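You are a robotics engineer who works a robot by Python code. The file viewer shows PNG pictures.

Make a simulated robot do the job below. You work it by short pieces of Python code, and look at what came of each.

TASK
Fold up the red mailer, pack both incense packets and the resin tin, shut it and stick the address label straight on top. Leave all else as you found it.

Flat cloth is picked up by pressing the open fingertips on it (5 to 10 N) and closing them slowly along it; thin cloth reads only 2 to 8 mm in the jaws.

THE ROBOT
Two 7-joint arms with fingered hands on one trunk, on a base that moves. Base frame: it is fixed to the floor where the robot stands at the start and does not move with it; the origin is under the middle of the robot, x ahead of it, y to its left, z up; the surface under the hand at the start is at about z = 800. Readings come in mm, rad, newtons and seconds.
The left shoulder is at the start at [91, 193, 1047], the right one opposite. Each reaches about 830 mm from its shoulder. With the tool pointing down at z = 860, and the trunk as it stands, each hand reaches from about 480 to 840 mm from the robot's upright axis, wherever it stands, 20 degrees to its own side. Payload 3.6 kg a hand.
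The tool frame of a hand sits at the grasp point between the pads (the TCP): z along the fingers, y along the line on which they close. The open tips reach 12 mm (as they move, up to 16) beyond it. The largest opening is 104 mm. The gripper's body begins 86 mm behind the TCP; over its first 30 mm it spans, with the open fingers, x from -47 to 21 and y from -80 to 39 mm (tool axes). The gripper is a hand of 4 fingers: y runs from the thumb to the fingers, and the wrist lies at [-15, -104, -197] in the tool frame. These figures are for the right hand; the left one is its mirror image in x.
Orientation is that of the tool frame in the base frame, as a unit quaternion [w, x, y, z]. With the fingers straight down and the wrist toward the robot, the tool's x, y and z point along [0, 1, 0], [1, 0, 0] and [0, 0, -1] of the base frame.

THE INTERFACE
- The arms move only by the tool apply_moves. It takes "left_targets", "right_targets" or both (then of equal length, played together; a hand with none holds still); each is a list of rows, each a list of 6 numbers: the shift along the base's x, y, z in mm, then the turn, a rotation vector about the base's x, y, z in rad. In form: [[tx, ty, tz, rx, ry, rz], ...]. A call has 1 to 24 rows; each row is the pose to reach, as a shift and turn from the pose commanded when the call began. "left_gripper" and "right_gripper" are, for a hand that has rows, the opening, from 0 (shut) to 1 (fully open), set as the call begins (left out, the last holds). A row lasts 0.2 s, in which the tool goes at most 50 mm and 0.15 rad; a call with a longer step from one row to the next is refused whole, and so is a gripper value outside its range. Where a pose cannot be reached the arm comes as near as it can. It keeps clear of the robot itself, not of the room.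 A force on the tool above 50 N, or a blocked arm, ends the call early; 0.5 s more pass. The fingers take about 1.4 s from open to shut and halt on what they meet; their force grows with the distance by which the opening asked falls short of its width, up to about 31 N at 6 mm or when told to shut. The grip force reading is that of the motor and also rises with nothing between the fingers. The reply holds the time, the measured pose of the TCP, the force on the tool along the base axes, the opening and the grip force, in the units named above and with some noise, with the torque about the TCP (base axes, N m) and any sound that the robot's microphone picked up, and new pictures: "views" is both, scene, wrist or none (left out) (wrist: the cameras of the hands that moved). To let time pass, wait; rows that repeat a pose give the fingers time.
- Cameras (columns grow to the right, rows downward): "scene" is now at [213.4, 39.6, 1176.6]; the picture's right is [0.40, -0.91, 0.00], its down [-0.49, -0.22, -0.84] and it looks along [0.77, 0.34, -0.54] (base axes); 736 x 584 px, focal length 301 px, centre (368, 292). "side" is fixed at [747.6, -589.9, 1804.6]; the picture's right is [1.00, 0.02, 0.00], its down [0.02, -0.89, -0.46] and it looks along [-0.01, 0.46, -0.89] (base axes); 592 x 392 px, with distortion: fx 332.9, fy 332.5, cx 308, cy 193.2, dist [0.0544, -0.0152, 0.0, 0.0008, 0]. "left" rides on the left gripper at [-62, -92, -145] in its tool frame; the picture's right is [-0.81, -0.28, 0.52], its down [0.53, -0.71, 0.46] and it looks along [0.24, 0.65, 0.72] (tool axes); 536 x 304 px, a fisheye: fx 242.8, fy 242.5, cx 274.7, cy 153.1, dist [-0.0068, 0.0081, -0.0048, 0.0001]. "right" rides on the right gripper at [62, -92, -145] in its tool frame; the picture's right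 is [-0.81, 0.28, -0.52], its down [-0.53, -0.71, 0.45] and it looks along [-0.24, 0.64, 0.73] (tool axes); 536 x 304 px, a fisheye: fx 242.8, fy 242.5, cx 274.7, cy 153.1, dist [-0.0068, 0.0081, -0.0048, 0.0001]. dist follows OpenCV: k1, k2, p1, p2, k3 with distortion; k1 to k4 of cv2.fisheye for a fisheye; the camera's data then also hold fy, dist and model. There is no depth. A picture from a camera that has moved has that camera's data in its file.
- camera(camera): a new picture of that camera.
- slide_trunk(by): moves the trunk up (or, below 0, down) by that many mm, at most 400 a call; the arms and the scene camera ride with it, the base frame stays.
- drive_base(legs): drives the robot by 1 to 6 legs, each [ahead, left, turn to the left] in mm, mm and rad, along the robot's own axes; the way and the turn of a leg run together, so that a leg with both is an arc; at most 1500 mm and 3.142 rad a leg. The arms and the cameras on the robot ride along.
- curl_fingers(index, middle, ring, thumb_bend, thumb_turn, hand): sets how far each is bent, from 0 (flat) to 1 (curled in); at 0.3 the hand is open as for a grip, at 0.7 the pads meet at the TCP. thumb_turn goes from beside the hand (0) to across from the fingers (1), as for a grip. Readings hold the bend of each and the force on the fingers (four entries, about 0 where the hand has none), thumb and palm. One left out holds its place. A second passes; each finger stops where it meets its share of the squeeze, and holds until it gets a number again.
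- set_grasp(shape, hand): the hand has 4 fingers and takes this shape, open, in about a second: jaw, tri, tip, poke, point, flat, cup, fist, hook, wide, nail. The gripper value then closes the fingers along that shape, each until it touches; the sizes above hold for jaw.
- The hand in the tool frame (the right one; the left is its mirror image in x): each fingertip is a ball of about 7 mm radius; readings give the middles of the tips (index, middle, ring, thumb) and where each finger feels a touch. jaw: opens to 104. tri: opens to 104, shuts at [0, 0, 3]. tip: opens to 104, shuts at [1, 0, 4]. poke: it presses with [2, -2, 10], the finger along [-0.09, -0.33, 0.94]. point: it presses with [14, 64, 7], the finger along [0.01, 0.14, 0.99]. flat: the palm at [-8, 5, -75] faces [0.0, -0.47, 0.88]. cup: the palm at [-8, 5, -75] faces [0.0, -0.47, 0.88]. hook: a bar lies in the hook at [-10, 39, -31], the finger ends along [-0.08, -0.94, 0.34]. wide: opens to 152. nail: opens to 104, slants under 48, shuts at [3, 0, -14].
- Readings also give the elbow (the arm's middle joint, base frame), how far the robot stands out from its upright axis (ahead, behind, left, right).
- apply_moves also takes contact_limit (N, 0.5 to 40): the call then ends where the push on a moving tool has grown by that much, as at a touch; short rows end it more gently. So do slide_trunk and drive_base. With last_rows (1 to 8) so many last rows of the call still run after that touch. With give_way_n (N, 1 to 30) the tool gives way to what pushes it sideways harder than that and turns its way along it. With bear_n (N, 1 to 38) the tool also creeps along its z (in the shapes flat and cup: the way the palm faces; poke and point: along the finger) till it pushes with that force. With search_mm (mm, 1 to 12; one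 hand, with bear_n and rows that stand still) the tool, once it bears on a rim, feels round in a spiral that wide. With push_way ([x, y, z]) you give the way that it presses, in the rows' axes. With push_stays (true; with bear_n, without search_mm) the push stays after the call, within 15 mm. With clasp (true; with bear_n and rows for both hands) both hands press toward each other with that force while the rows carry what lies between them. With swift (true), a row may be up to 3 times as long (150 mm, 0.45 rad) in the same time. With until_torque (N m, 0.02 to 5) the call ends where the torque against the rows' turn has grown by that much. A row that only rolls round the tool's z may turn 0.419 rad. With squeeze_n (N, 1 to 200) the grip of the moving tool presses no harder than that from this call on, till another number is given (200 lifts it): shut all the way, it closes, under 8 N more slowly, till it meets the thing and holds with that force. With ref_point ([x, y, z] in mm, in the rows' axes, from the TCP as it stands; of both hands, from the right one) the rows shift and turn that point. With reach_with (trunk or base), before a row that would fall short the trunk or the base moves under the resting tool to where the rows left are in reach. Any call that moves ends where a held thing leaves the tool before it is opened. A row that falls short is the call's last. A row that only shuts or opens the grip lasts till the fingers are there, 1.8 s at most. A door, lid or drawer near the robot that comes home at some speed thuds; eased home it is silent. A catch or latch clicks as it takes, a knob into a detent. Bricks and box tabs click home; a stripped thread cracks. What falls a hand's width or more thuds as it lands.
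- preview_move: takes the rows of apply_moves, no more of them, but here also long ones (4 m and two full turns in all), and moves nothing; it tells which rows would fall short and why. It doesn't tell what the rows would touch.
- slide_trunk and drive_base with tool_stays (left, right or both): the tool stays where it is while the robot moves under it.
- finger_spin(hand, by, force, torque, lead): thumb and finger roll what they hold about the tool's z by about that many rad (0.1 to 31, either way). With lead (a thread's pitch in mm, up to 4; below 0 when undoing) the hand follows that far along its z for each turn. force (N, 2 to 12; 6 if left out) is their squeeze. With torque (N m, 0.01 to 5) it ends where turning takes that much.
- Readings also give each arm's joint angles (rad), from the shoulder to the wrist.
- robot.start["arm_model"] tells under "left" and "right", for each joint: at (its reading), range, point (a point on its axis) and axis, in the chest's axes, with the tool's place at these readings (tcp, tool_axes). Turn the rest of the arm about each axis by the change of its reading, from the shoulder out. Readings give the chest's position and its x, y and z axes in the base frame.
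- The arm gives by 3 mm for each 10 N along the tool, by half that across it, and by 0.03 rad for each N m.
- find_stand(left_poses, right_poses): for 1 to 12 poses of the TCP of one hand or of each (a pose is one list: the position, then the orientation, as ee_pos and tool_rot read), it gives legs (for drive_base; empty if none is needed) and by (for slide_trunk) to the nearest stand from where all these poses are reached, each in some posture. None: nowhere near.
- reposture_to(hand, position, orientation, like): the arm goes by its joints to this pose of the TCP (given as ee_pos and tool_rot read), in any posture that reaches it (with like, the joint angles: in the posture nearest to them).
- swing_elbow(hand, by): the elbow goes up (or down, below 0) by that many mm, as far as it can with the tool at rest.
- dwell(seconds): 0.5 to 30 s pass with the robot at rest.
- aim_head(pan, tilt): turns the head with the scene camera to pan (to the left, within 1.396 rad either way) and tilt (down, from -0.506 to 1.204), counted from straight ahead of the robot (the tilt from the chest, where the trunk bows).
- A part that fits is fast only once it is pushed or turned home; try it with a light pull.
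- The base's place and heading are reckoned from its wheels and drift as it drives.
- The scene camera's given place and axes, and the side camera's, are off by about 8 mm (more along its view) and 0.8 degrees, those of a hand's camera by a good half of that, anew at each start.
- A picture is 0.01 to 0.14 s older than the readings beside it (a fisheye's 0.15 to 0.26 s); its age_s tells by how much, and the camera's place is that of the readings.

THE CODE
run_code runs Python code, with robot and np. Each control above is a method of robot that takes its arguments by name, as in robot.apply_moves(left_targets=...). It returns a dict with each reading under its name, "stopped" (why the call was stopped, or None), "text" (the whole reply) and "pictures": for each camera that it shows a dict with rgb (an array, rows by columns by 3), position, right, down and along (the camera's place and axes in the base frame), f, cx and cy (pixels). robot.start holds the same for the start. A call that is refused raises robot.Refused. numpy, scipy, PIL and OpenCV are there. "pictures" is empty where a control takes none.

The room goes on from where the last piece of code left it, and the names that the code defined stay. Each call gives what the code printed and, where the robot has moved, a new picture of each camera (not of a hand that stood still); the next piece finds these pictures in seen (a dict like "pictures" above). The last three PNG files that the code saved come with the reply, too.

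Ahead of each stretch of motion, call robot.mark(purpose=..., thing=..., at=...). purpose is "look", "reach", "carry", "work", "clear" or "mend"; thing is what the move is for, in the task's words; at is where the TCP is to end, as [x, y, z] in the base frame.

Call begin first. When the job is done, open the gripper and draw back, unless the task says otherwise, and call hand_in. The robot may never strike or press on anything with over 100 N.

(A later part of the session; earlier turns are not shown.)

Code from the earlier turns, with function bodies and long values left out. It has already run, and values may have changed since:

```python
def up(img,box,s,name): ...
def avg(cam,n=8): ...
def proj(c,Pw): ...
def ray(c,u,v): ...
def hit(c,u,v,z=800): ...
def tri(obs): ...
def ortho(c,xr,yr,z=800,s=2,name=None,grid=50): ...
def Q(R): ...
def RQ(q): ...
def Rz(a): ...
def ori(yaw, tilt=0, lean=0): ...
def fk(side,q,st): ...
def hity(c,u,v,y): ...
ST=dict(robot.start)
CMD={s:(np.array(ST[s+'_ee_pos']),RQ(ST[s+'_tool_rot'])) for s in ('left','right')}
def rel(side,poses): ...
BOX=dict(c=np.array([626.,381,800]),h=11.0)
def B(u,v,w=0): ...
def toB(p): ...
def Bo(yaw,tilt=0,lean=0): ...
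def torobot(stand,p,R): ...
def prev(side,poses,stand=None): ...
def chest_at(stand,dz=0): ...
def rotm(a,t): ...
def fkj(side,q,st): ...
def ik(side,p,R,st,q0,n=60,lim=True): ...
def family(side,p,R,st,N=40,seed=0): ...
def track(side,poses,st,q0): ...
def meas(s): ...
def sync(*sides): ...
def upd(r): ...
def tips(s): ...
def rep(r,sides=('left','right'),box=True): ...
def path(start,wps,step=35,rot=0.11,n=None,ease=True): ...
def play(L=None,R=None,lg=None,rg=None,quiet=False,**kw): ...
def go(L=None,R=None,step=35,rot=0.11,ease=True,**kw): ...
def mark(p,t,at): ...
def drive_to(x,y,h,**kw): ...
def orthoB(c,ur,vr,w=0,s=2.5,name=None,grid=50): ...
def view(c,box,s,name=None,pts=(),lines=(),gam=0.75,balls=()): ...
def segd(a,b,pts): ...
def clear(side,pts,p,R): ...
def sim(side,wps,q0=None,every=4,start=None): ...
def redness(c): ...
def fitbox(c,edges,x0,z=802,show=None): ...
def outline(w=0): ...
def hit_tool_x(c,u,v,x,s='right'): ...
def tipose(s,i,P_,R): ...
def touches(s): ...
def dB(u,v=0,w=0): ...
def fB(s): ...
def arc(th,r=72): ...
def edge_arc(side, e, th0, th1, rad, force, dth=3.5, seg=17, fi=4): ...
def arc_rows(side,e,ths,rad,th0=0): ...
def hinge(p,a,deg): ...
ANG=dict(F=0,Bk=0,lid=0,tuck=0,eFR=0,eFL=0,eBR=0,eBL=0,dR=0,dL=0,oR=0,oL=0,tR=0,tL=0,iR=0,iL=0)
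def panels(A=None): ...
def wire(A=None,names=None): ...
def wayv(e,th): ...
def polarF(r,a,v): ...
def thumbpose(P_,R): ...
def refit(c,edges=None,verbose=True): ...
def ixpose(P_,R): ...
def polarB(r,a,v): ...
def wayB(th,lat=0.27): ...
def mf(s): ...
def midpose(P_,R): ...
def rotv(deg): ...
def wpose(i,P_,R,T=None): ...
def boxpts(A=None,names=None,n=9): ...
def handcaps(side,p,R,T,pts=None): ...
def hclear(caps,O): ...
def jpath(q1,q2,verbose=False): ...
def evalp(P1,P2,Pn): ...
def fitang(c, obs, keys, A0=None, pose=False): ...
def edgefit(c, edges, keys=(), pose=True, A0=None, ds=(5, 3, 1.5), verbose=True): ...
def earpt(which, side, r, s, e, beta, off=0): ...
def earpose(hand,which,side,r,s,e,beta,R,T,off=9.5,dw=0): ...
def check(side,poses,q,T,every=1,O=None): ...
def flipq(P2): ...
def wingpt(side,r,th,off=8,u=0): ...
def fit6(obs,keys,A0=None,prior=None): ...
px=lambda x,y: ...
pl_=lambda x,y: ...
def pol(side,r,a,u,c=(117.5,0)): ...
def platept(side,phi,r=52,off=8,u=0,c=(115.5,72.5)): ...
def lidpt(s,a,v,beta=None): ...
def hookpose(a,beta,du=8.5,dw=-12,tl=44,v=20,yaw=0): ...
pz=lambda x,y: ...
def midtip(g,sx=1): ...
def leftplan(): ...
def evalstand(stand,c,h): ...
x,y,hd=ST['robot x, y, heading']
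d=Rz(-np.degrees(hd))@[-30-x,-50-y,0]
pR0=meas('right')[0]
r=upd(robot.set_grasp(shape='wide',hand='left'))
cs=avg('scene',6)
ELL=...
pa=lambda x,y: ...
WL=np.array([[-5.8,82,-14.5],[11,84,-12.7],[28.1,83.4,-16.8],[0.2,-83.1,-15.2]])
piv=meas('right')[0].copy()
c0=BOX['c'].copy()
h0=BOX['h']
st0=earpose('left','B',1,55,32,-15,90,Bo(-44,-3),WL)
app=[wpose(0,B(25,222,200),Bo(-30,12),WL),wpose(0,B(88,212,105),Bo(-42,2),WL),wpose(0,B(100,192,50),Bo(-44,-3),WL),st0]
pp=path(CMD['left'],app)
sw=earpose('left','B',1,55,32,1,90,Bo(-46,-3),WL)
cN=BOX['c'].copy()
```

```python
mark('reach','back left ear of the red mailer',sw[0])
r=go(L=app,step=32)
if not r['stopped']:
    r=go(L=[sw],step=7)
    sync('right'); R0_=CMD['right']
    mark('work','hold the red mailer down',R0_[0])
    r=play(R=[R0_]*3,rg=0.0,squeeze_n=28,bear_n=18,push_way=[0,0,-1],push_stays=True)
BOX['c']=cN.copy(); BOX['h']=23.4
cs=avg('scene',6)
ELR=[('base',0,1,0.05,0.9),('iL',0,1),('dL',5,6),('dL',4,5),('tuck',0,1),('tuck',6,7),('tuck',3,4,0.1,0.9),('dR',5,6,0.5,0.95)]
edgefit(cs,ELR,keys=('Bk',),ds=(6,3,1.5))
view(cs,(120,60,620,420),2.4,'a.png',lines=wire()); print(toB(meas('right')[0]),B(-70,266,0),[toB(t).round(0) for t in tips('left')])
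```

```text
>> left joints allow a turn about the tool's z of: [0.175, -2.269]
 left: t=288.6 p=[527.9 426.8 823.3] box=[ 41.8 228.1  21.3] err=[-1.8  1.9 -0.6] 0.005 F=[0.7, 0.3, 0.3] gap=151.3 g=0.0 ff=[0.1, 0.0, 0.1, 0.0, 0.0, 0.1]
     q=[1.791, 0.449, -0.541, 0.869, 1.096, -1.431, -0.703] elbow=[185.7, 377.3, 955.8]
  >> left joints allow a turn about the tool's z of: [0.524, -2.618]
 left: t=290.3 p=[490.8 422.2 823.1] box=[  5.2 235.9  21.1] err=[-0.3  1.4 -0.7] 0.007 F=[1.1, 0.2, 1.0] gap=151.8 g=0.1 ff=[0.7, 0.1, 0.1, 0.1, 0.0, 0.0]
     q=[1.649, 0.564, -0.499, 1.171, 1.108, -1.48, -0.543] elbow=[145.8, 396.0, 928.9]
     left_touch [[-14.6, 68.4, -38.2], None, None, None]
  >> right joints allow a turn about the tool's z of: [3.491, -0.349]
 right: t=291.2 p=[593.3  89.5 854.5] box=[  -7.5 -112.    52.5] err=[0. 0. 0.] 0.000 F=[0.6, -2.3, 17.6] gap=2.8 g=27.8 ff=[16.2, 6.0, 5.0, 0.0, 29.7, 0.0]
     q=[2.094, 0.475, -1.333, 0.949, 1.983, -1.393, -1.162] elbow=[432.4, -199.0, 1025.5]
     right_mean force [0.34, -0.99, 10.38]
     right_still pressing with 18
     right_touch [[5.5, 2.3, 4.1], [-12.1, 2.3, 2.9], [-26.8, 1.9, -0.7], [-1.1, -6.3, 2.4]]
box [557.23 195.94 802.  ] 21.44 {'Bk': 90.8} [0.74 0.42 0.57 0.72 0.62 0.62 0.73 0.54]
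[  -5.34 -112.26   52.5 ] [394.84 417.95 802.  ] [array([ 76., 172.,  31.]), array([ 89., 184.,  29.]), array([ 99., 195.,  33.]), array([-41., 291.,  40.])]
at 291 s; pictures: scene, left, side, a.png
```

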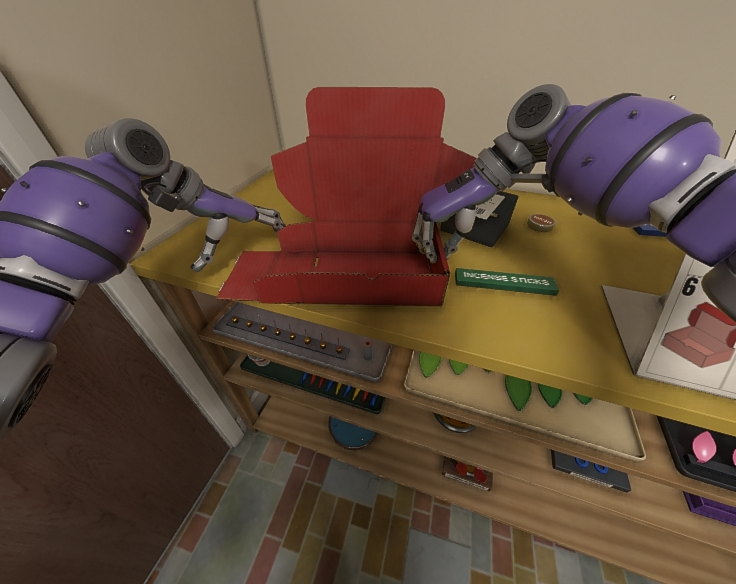

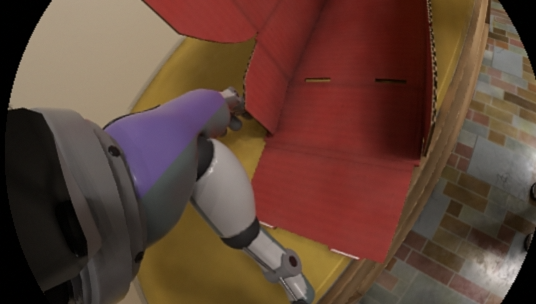

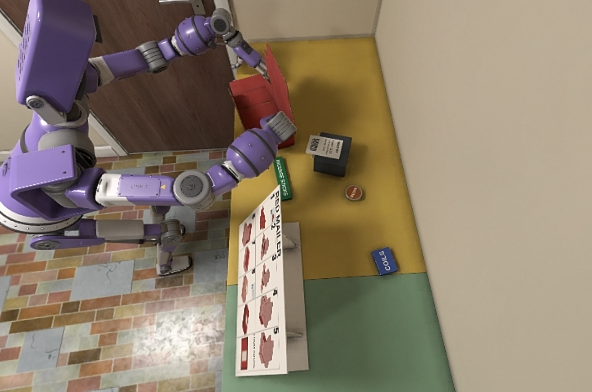

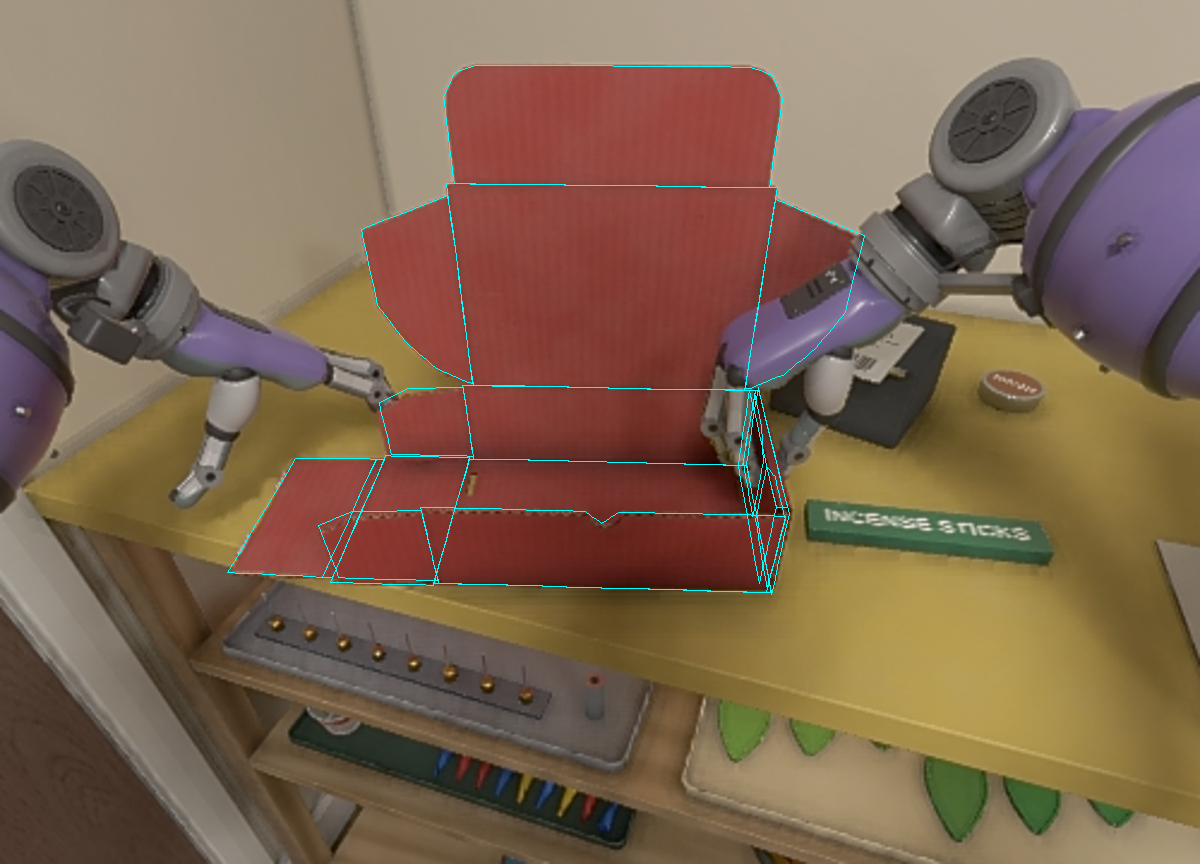

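```python
EBL=[(22,-48,-3,31,56),(45,-50,-3,30,56),(70,-53,-3,30,56),(95,-56,-3,30,55),(118,-60,-3,30,54),(140,-64,-3,30,53),(160,-66,-3,30,52)]
wB=[earpose('left','B',1,r_,s,e,90,Bo(y_,t_),WL) for e,y_,t_,s,r_ in EBL]
q=check('left',wB,ST['left_joint angles'],WL,O=boxpts(names=['dL','lid','Bk','eFL','F']))
mark('work','fold the back left ear',wB[-1][0])
r=go(L=wB,step=14); print([toB(t).round(0) for t in tips('left')],ST['right_contact_force'])
cs=avg('scene',6); edgefit(cs,ELR,keys=('Bk',),ds=(4,2,1.5))
view(cs,(180,140,480,340),4,'a.png',lines=wire({'eBL':160}))
```

```text
0 True [ 12. 235.  21.] tips [[63.0, 169.0, 31.0], [89.0, 191.0, 33.0], [-43.0, 296.0, 40.0]] el [144. 397. 928.] {'handle': 77, 'wall': 101} blk 306 stk 323 O 46
1 True [ -7. 227.  20.] tips [[42.0, 160.0, 30.0], [69.0, 181.0, 32.0], [-59.0, 290.0, 39.0]] el [131. 400. 919.] {'handle': 82, 'wall': 105} blk 304 stk 312 O 47
2 True [-20. 212.  20.] tips [[25.0, 142.0, 30.0], [53.0, 161.0, 32.0], [-69.0, 277.0, 39.0]] el [127. 400. 912.] {'handle': 92, 'wall': 115} blk 293 stk 291 O 41
3 True [-24. 190.  20.] tips [[18.0, 119.0, 30.0], [47.0, 136.0, 32.0], [-70.0, 259.0, 40.0]] el [133. 394. 910.] {'handle': 106, 'wall': 129} blk 275 stk 267 O 26
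4 True [-29. 164.  20.] tips [[7.0, 90.0, 30.0], [37.0, 106.0, 32.0], [-70.0, 236.0, 39.0]] el [142. 387. 908.] {'handle': 123, 'wall': 146} blk 254 stk 238 O 23
5 True [-27. 144.  18.] tips [[4.0, 67.0, 28.0], [35.0, 81.0, 30.0], [-63.0, 218.0, 38.0]] el [154. 378. 909.] {'handle': 136, 'wall': 159} blk 234 stk 215 O 16
6 True [-12. 134.  18.] tips [[17.0, 56.0, 28.0], [48.0, 69.0, 30.0], [-45.0, 209.0, 37.0]] el [172. 368. 919.] {'handle': 142, 'wall': 166} blk 217 stk 205 O 16
  >> left joints allow a turn about the tool's z of: [0.698, -1.92]
 left: t=294.7 p=[497.7 316.4 817.8] box=[-11.4 133.9  15.8] err=[ 0.2 -0.1 -1.9] 0.006 F=[-0.4, -0.6, 0.7] gap=151.3 g=0.0 ff=[0.0, 0.1, 0.6, 0.0, 0.0, 0.1]
     q=[1.642, 0.443, -0.564, 1.251, 1.204, -1.566, -0.705] elbow=[172.3, 367.3, 920.9]
     left_touch [None, None, [31.4, 91.3, -21.2], None]
[array([17., 55., 25.]), array([33., 61., 25.]), array([49., 67., 30.]), array([-47., 210.,  35.])] [2.2, -1.1, 15.8]
box [557.15 196.05 802.  ] 21.34 {'Bk': 90.7} [0.73 0.48 0.56 0.73 0.62 0.63 0.74 0.56]
at 295 s; pictures: scene, left, side, a.png
```

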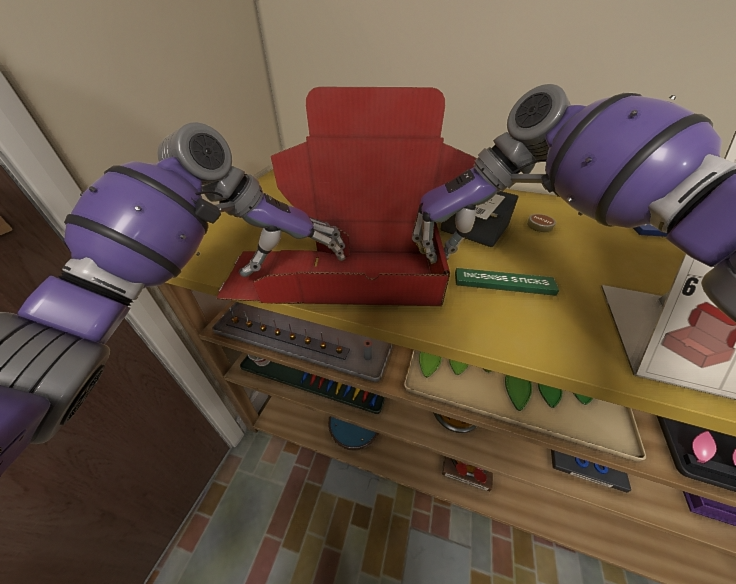

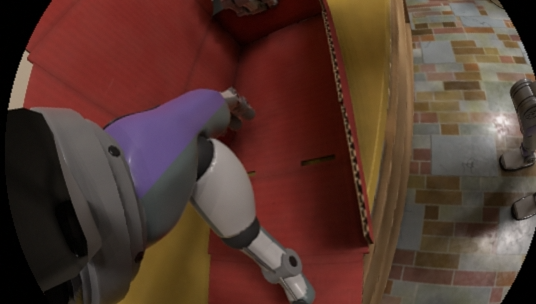

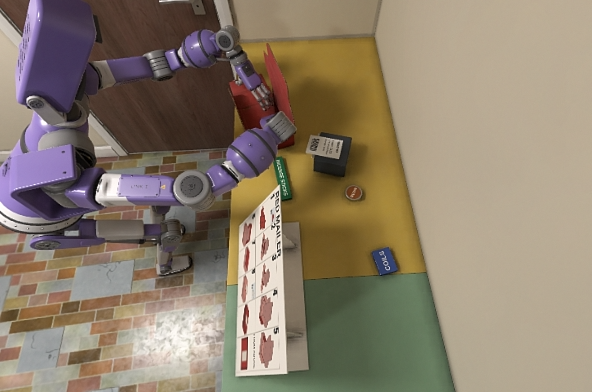

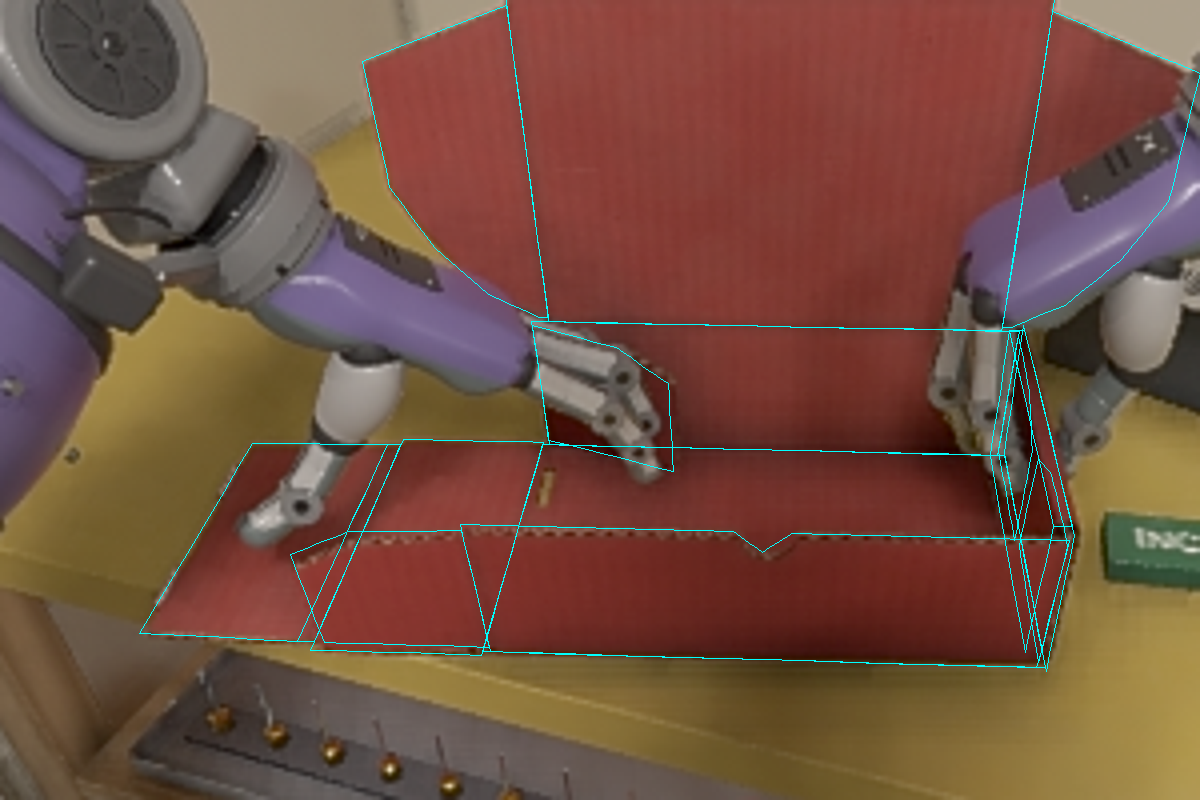

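```python
EFL=[(-16,-44,-3,33,53),(0,-44,-3,33,53),(22,-48,-3,32,54),(45,-55,-3,31,54),(70,-63,-3,30,54),(95,-72,-3,30,53),(118,-80,-3,30,52),(140,-84,-3,30,52),(160,-86,-3,30,52)]
wF=[earpose('left','F',1,r_,s,e,85.5,Bo(y_,t_),WL) for e,y_,t_,s,r_ in EFL]
i0=toB(wF[0][0]+wF[0][1]@WL[0])
ret=[wpose(0,B(0,78,31),Bo(-64,-3),WL),wpose(0,B(-8,122,42),Bo(-58,-3),WL),wpose(0,B(-45,140,88),Bo(-52,-1),WL),wpose(0,B(-112,i0[1],92),Bo(-46,0),WL),wpose(0,B(i0[0]-4,i0[1],62),Bo(-44,-2),WL),wF[0]]
ANG.update(eBL=88,F=85.5)
pp=path(CMD['left'],ret,step=25); q=check('left',pp,ST['left_joint angles'],WL,every=2,O=boxpts(names=['eFL','F']))
q=check('left',wF[::2],q,WL,O=boxpts(names=['eBL','F']))
```

```text
0 True [-23. 145.  19.] tips [[7.0, 67.0, 29.0], [38.0, 80.0, 31.0], [-58.0, 219.0, 39.0]] el [159. 376. 912.] {'handle': 135, 'wall': 158} blk 232 stk 215 O 22
2 True [-38. 178.  25.] tips [[-3.0, 102.0, 35.0], [27.0, 118.0, 38.0], [-78.0, 250.0, 45.0]] el [133. 393. 908.] {'handle': 112, 'wall': 136} blk 268 stk 250 O 33
4 True [-63. 201.  49.] tips [[-21.0, 129.0, 60.0], [8.0, 147.0, 62.0], [-109.0, 269.0, 67.0]] el [104. 410. 908.] {'handle': 95, 'wall': 121} blk 300 stk 279 O 42
6 True [-105.  210.   76.] tips [[-58.0, 142.0, 89.0], [-31.0, 163.0, 92.0], [-157.0, 274.0, 92.0]] el [ 68. 425. 906.] {'handle': 91, 'wall': 113} blk 331 stk 301 O 21
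8 True [-159.  203.   77.] tips [[-107.0, 139.0, 92.0], [-82.0, 161.0, 94.0], [-216.0, 263.0, 93.0]] el [ 24. 432. 898.] {'handle': 105, 'wall': 102} blk 360 stk 309 O 17
10 True [-185.  201.   50.] tips [[-130.0, 139.0, 62.0], [-105.0, 162.0, 64.0], [-244.0, 258.0, 68.0]] el [ -2. 430. 889.] {'handle': 120, 'wall': 101} blk 375 stk 311 O 16
12 True [-181.  201.   19.] tips [[-126.0, 139.0, 29.0], [-101.0, 162.0, 31.0], [-240.0, 258.0, 38.0]] el [-10. 424. 878.] {'handle': 126, 'wall': 107} blk 375 stk 307 O 14
0 True [-181.  201.   19.] tips [[-126.0, 139.0, 29.0], [-101.0, 162.0, 31.0], [-240.0, 258.0, 38.0]] el [-10. 424. 878.] {'handle': 126, 'wall': 107} blk 375 stk 307 O 41
1 True [-143.  213.   21.] tips [[-92.0, 147.0, 31.0], [-66.0, 169.0, 33.0], [-198.0, 274.0, 40.0]] el [ 19. 424. 883.] {'handle': 106, 'wall': 110} blk 358 stk 304 O 26
2 True [-74. 213.  24.] tips [[-42.0, 137.0, 34.0], [-11.0, 151.0, 36.0], [-111.0, 287.0, 43.0]] el [ 90. 414. 903.] {'handle': 87, 'wall': 110} blk 316 stk 286 O 28
3 True [-36. 181.  24.] tips [[-28.0, 98.0, 34.0], [6.0, 103.0, 36.0], [-51.0, 262.0, 43.0]] el [154. 390. 929.] {'handle': 102, 'wall': 127} blk 266 stk 246 O -8
4 True [-51. 151.  22.] tips [[-51.0, 68.0, 32.0], [-17.0, 69.0, 34.0], [-56.0, 233.0, 41.0]] el [159. 382. 922.] {'handle': 124, 'wall': 149} blk 251 stk 216 O 16
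at 295 s; pictures: none, as the robot has not moved
```

```python
EFL=[(-16,-44,-3,33,53),(0,-44,-3,33,53),(22,-48,-3,32,54),(45,-55,-3,31,54),(70,-63,-3,30,53),(95,-74,-3,30,49),(118,-82,-3,30,39),(140,-86,-3,30,43),(160,-86,-3,30,50)]
wF=[earpose('left','F',1,r_,s,e,85.5,Bo(y_,t_),WL) for e,y_,t_,s,r_ in EFL]
q=check('left',wF[4:],ST['left_joint angles'],WL,O=boxpts(names=['eBL','F']))
mark('reach','front left ear of the red mailer',wF[0][0])
r=go(L=ret,step=26)
cs0=avg('scene',4)
if not r['stopped']:
    mark('work','fold the front left ear',wF[-1][0])
    r=go(L=wF[1:],step=14); print([toB(t).round(0) for t in tips('left')],ST['right_contact_force'])
cs=avg('scene',6); edgefit(cs,[e for e in ELR if e[0]!='dL' or e[1]==5],keys=('Bk',),ds=(4,2,1.5))
view(cs0,(180,140,480,340),4,'a.png',lines=wire(names=['eBL','base'])); view(cs,(180,140,480,340),4,'b.png',lines=wire({'eFL':160},names=['eFL','F','base','iL']))
```

```text
0 True [-75. 213.  24.] tips [[-43.0, 137.0, 34.0], [-12.0, 151.0, 36.0], [-112.0, 286.0, 43.0]] el [ 91. 412. 901.] {'handle': 89, 'wall': 111} blk 316 stk 285 O 28
1 True [-49. 201.  24.] tips [[-32.0, 120.0, 34.0], [1.0, 127.0, 36.0], [-71.0, 280.0, 43.0]] el [131. 400. 917.] {'handle': 91, 'wall': 114} blk 289 stk 267 O 2
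2 True [-45. 187.  23.] tips [[-39.0, 105.0, 33.0], [-6.0, 108.0, 35.0], [-56.0, 269.0, 42.0]] el [148. 391. 925.] {'handle': 99, 'wall': 123} blk 276 stk 252 O 0
3 True [-43. 170.  23.] tips [[-43.0, 87.0, 33.0], [-9.0, 88.0, 35.0], [-48.0, 252.0, 42.0]] el [161. 383. 928.] {'handle': 111, 'wall': 135} blk 262 stk 234 O 8
4 True [-51. 153.  22.] tips [[-51.0, 70.0, 32.0], [-17.0, 71.0, 34.0], [-57.0, 235.0, 41.0]] el [159. 380. 920.] {'handle': 124, 'wall': 148} blk 253 stk 218 O 15
  >> left joints allow a turn about the tool's z of: [3.316, -2.443]
 left: t=297.7 p=[314.5 317.1 817.1] box=[-182.   201.1   15.1] err=[-0.7  0.2 -3.5] 0.004 F=[-1.4, -0.2, -0.6] gap=151.0 g=0.1 ff=[0.0, 0.0, 0.1, 0.1, 0.1, 0.0]
     q=[1.063, 0.929, -0.253, 2.176, 1.225, -1.504, -0.04] elbow=[-12.8, 429.5, 888.0]
  >> left joints allow a turn about the tool's z of: [1.047, -2.094]
 left: t=301.4 p=[454.2 319.8 824.8] box=[-50.9 152.7  22.8] err=[ 0.7 -0.2  1. ] 0.007 F=[0.7, 1.8, -0.6] gap=152.0 g=0.0 ff=[0.7, 0.0, 0.0, 0.0, 0.1, 0.0]
     q=[1.637, 0.508, -0.565, 1.286, 1.382, -1.717, -0.991] elbow=[159.3, 382.5, 922.1]
     left_touch [[-13.2, 84.7, -13.7], None, None, None]
[array([-51.,  69.,  34.]), array([-33.,  69.,  32.]), array([-18.,  71.,  36.]), array([-58., 236.,  42.])] [-2.0, -1.6, 17.1]
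box [557.34 196.4  802.  ] 21.21 {'Bk': 90.7} [0.72 0.47 0.56 0.61 0.63 0.73 0.57]
at 301 s; pictures: scene, left, side, a.png, b.png
```

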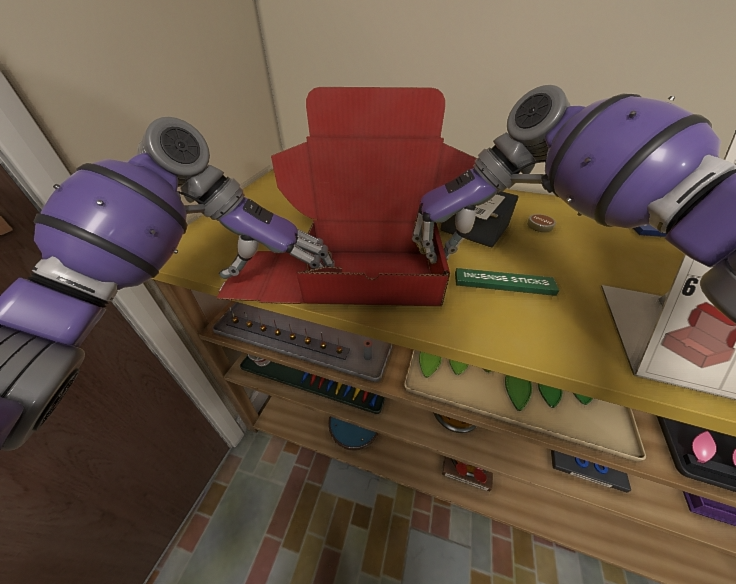

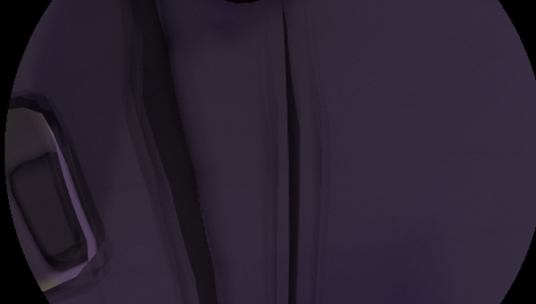

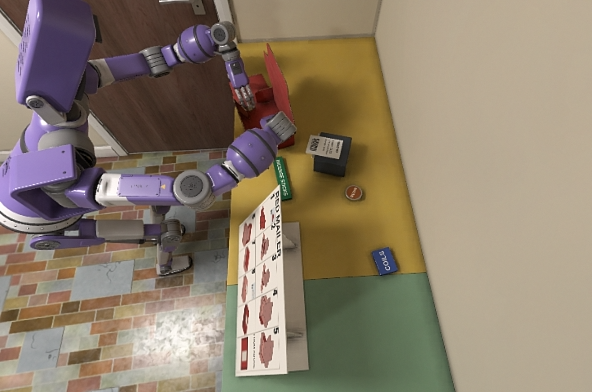

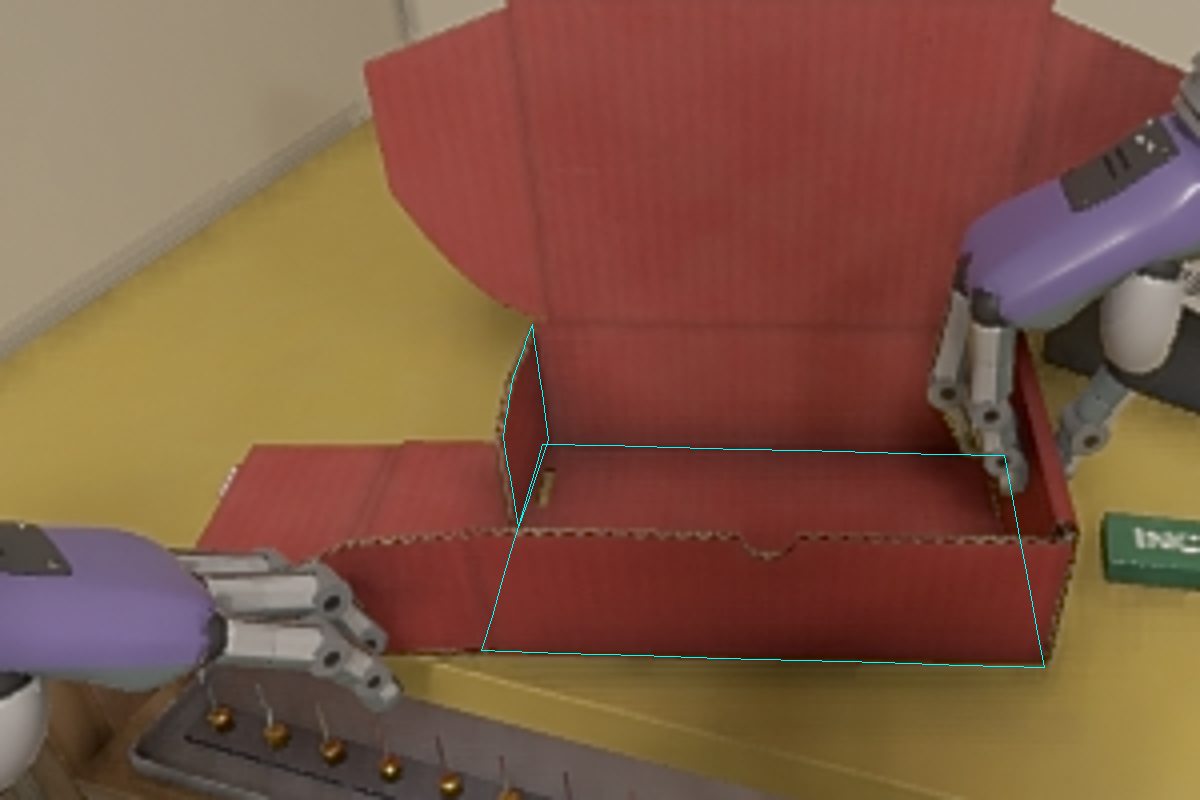

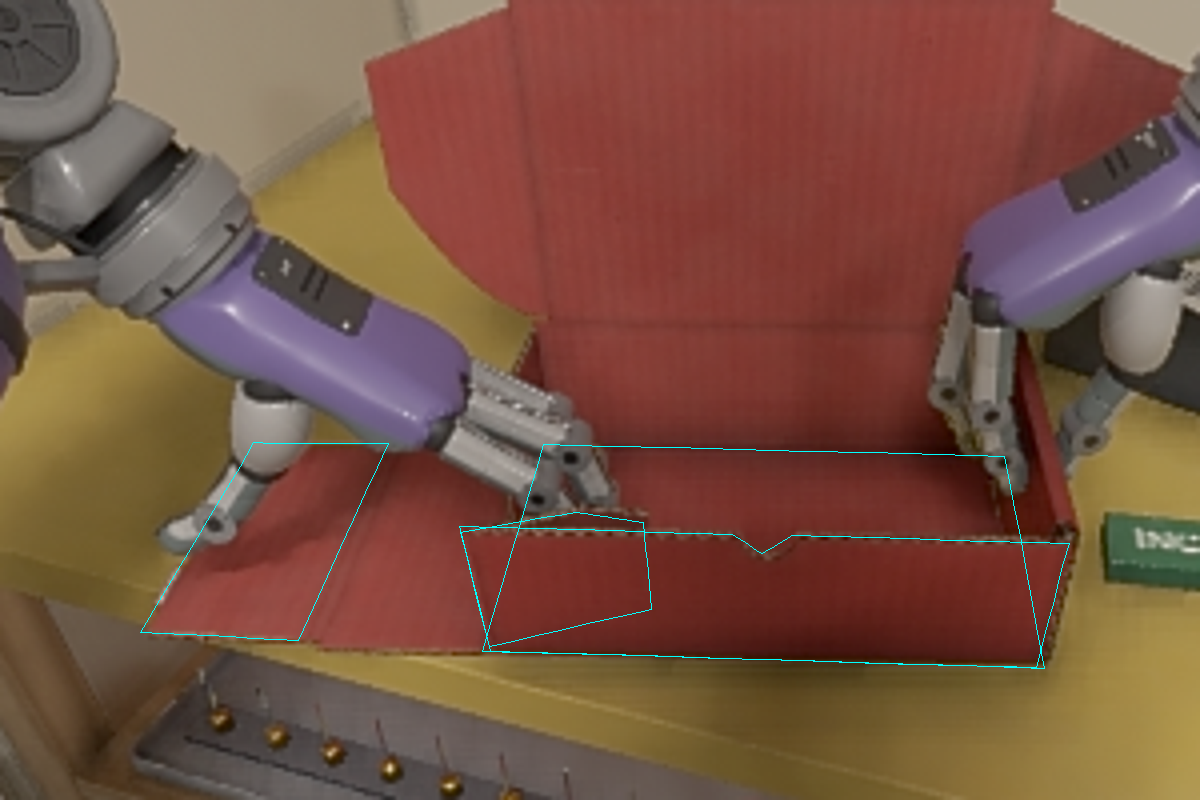

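```python
ANG.update(eBL=86,eFL=86)
Rs=ori(-4,24,0)
sc=wpose(1,np.array([414.0,397,772.]),Rs,WL)
ret=[wF[7],wF[6],wF[5],wpose(0,B(-48,152,42),Bo(-64,-2),WL),wpose(0,B(-108,200,42),Bo(-45,6),WL),wpose(0,B(-128,218,0),Bo(-31,18),WL),wpose(1,np.array([392.0,395,770.]),Rs,WL),sc]
pp=path(CMD['left'],ret,step=26); q=check('left',pp,ST['left_joint angles'],WL,every=2,O=boxpts(names=['iL','oL']))
print([(sc[0]+Rs@t).round(0) for t in WL])
wU=[wpose(1,np.array([414.0,397,800.]),Rs,WL),wpose(1,pol(1,124,9,-55),Bo(-26,24),WL),wpose(1,pol(1,122,24,-44),Bo(-32,21),WL),wpose(1,pol(1,122,42,-36),Bo(-44,15),WL),wpose(1,pol(1,123,60,-25),Bo(-62,6),WL)]
print(); q=check('left',wU,q,WL)
```

```text
0 True [-45. 167.  22.] tips [[-44.0, 84.0, 33.0], [-10.0, 85.0, 35.0], [-50.0, 249.0, 42.0]] el [160. 383. 927.] {'handle': 113, 'wall': 137} blk 260 stk 231 O 32
2 True [-47. 193.  23.] tips [[-36.0, 111.0, 33.0], [-3.0, 116.0, 36.0], [-63.0, 274.0, 43.0]] el [140. 396. 923.] {'handle': 94, 'wall': 118} blk 282 stk 259 O 22
4 True [-64. 218.  28.] tips [[-39.0, 140.0, 39.0], [-7.0, 151.0, 42.0], [-95.0, 295.0, 47.0]] el [104. 413. 912.] {'handle': 78, 'wall': 102} blk 313 stk 289 O 28
6 True [-116.  243.   28.] tips [[-75.0, 172.0, 44.0], [-46.0, 190.0, 47.0], [-162.0, 313.0, 42.0]] el [ 22. 431. 896.] {'handle': 68, 'wall': 89} blk 365 stk 326 O 33
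8 True [-163.  261.   18.] tips [[-109.0, 202.0, 42.0], [-85.0, 225.0, 44.0], [-223.0, 320.0, 23.0]] el [-68. 431. 895.] {'handle': 91, 'wall': 88} blk 411 stk 362 O 36
10 True [-185.  261.  -23.] tips [[-127.0, 214.0, 12.0], [-107.0, 241.0, 15.0], [-255.0, 309.0, -30.0]] el [-131.  390.  862.] {'handle': 137, 'wall': 113} blk 434 stk 378 O 29
12 True [-176.  264.  -62.] tips [[-116.0, 225.0, -19.0], [-100.0, 255.0, -17.0], [-249.0, 303.0, -77.0]] el [-144.  353.  830.] {'handle': 172, 'wall': 132} blk 442 stk 387 O 24
14 True [-146.  264.  -78.] tips [[-86.0, 230.0, -31.0], [-71.0, 260.0, -28.0], [-220.0, 299.0, -98.0]] el [-124.  344.  813.] {'handle': 183, 'wall': 135} blk 432 stk 386 O 14
15 True [-130.  259.  -76.] tips [[-71.0, 225.0, -29.0], [-56.0, 255.0, -26.0], [-205.0, 295.0, -96.0]] el [-108.  348.  810.] {'handle': 180, 'wall': 134} blk 419 stk 379 O 4
[array([410., 380., 773.]), array([414., 397., 772.]), array([413., 414., 776.]), array([260., 397., 706.])]

0 True [-130.  259.  -48.] tips [[-71.0, 225.0, -1.0], [-56.0, 255.0, 2.0], [-205.0, 295.0, -68.0]] el [-105.  357.  816.] {'handle': 163, 'wall': 131} blk 414 stk 376 
1 True [-124.  261.  -26.] tips [[-65.0, 226.0, 20.0], [-49.0, 256.0, 23.0], [-198.0, 298.0, -46.0]] el [-96. 369. 824.] {'handle': 146, 'wall': 123} blk 409 stk 376 
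2 True [-112.  259.    8.] tips [[-55.0, 216.0, 51.0], [-37.0, 245.0, 53.0], [-183.0, 303.0, -8.0]] el [-69. 400. 850.] {'handle': 112, 'wall': 101} blk 393 stk 367 
3 True [-100.  254.   48.] tips [[-49.0, 198.0, 83.0], [-25.0, 222.0, 85.0], [-160.0, 313.0, 41.0]] el [-21. 432. 891.] {'handle': 63, 'wall': 75} blk 374 stk 353 
4 True [-73. 246.  85.] tips [[-41.0, 173.0, 108.0], [-10.0, 188.0, 111.0], [-113.0, 321.0, 92.0]] el [ 67. 438. 934.] {'handle': 39, 'wall': 66} blk 347 stk 334
at 301 s; pictures: none, as the robot has not moved
```

```python
sc=wpose(1,np.array([411.5,397,774.]),Rs,WL)
ret[-2]=wpose(1,np.array([390.0,395,774.]),Rs,WL); ret[-1]=sc
mark('reach','left wing of the red mailer',sc[0])
r=go(L=ret,step=26); print(tips('left').round(0))
cs=avg('scene',6); view(cs,(120,160,420,360),4,'a.png',lines=wire(names=['eBL','eFL','base','iL']),balls=tips('left'))
cl=avg('left',3); view(cl,(130,0,450,220),3.6,'b.png',gam=0.6)
```

```text
>> left joints allow a turn about the tool's z of: [3.316, -2.793]
 left: t=305.1 p=[338.9 390.  727. ] box=[-133.6  259.5  -75. ] err=[-0.4 -1.  -1.2] 0.003 F=[-0.3, 0.2, -0.6] gap=151.9 g=0.0 ff=[0.0, 0.3, 0.1, 0.0, 0.1, 0.0]
     q=[0.456, 0.674, 0.159, 2.026, 1.058, -0.836, -0.37] elbow=[-105.4, 338.7, 803.3]
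[[407. 379. 774.]
 [410. 396. 772.]
 [410. 412. 777.]
 [256. 395. 706.]]
at 305 s; pictures: scene, left, side, a.png, b.png
```

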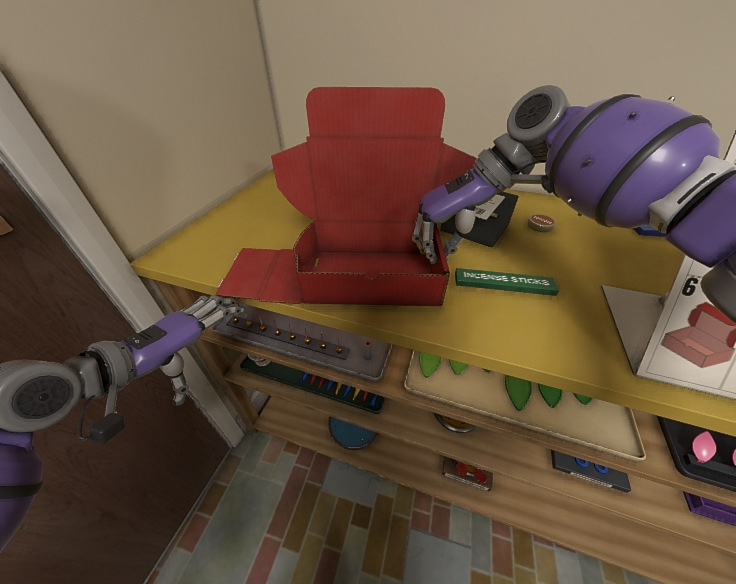

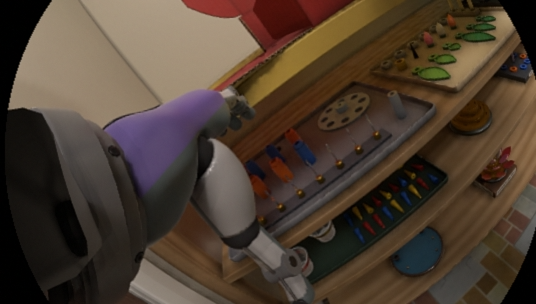

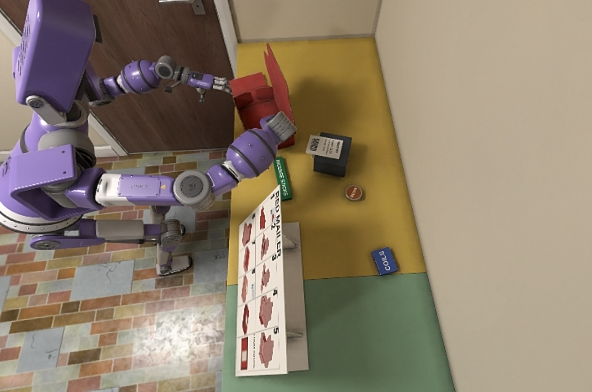

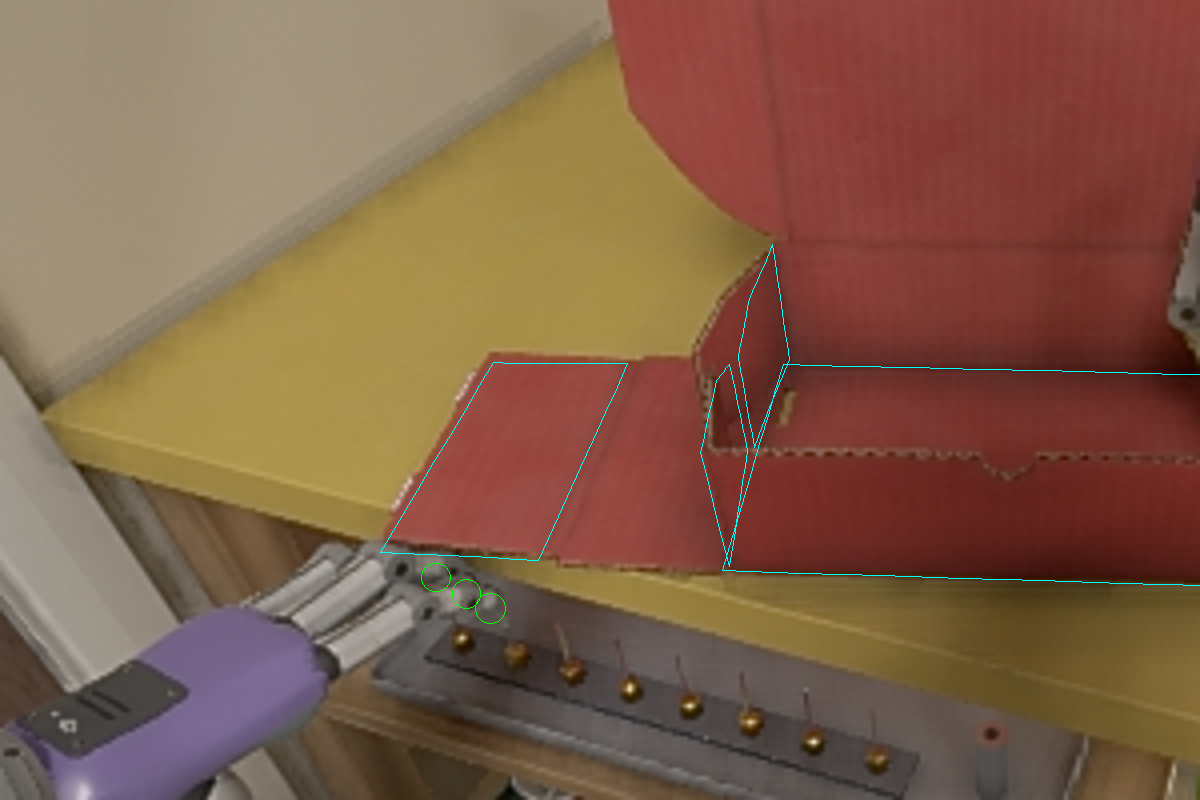

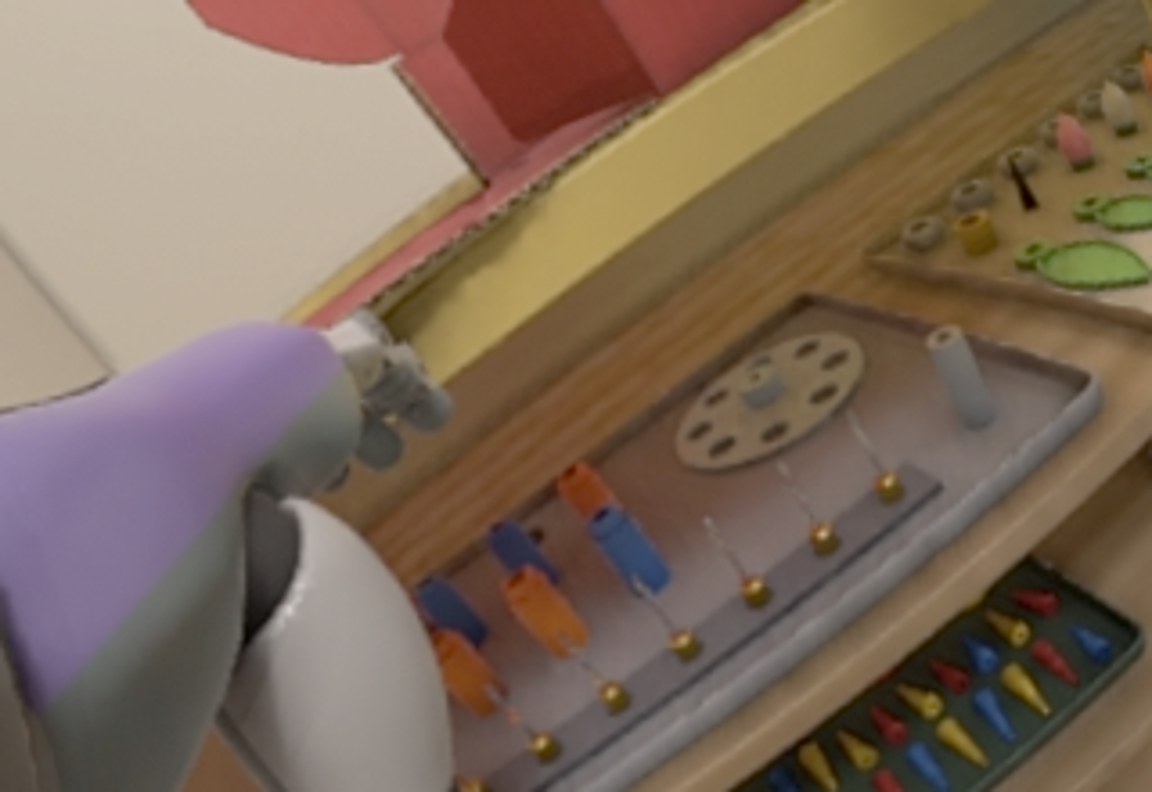

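```python
cs=avg('scene',16)
view(cs,(270,210,340,310),11,'a.png',gam=0.55)
view(cs,(270,210,340,310),11,'c.png',gam=0.55,lines=wire({'eBL':70,'eFL':88},names=['eBL','eFL']))
cl=avg('left',10); view(cl,(220,0,340,75),10,'b.png',gam=0.55)
```

```text
at 305 s; pictures: a.png, c.png, b.png
```

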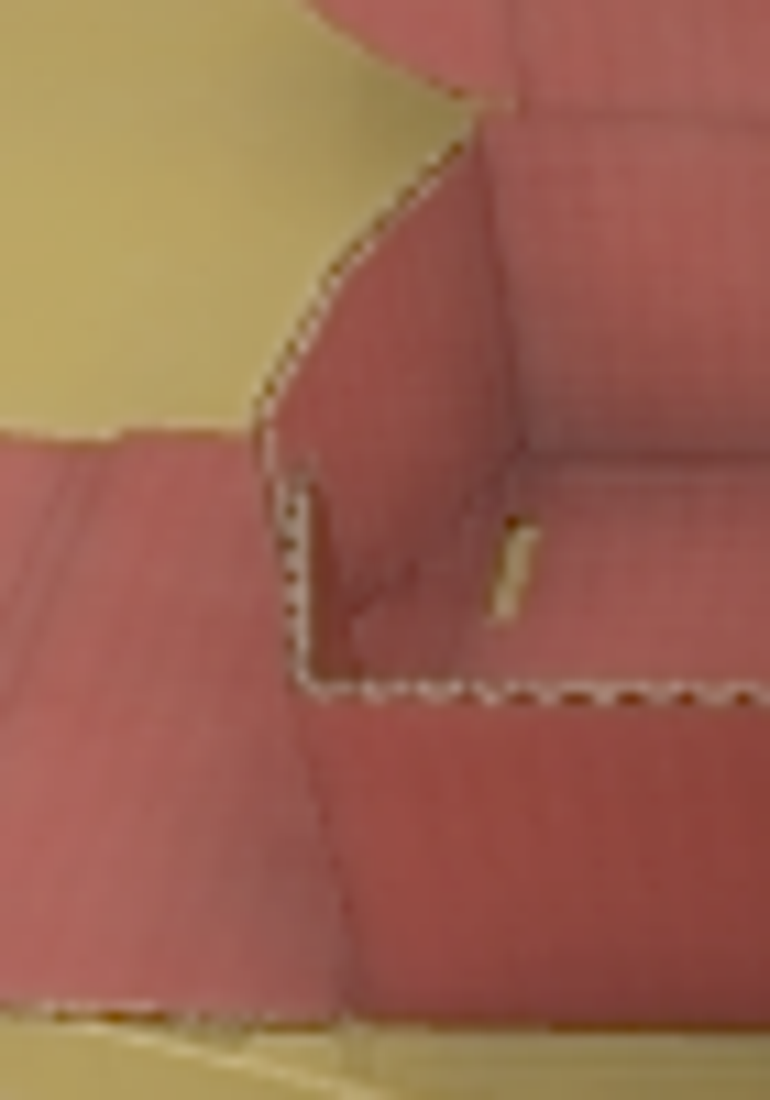

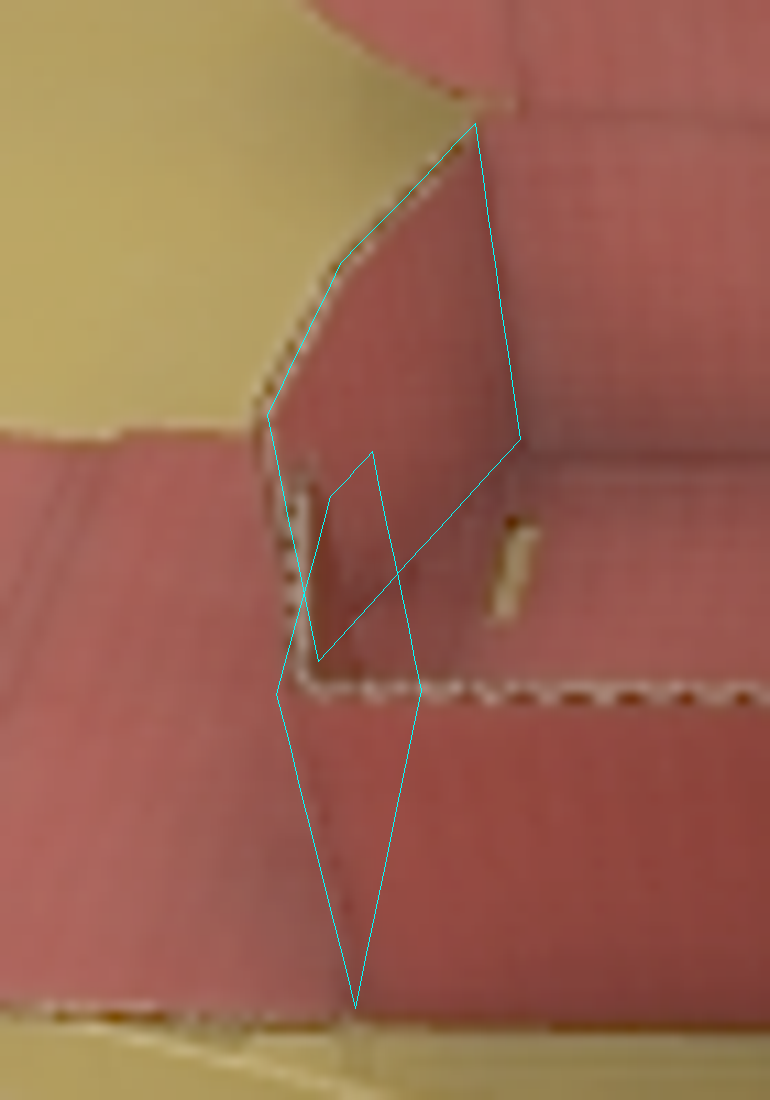

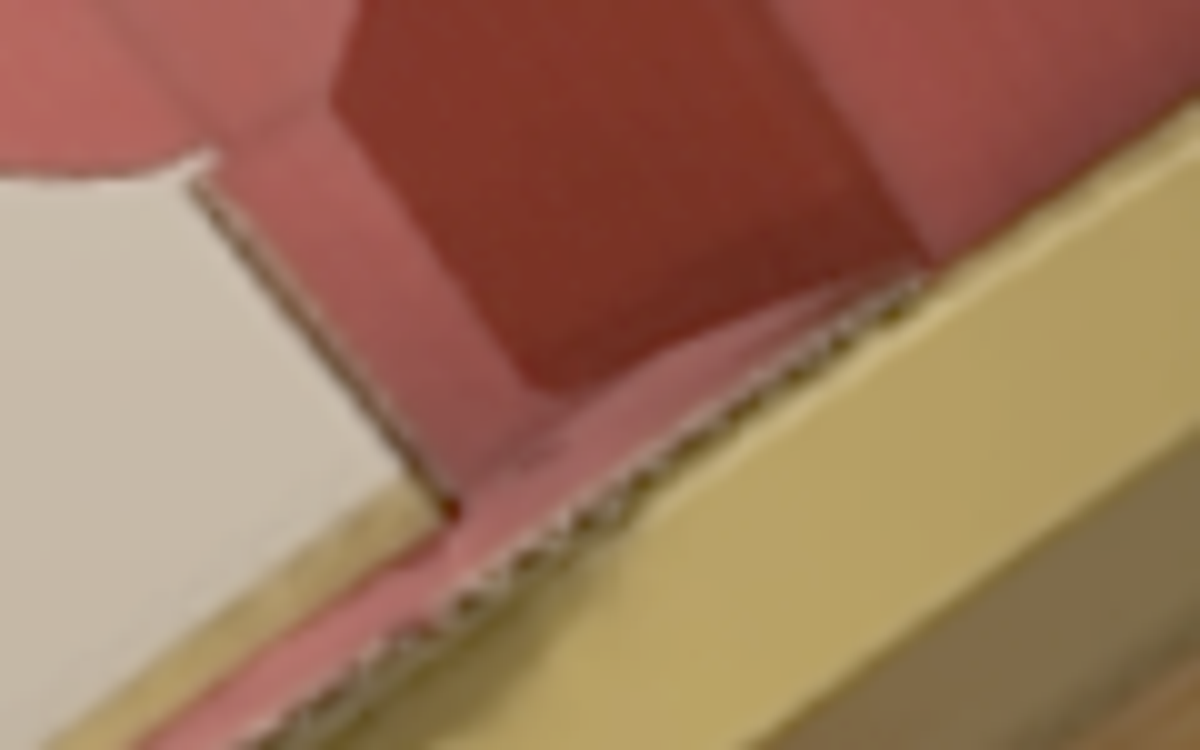

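```python
cs=avg('scene'); cd=avg('side'); cl=avg('left')
view(cs,(0,0,736,584),1.6,'a.png')
pp=proj(cs,B(0,130,40)); print(pp)
view(cs,(int(pp[0])-120,int(pp[1])-110,int(pp[0])+120,int(pp[1])+110),4.5,'b.png')
view(cl,(0,0,536,304),2,'c.png')
```

```text
[298.41 256.29]
at 305 s; pictures: a.png, b.png, c.png
```

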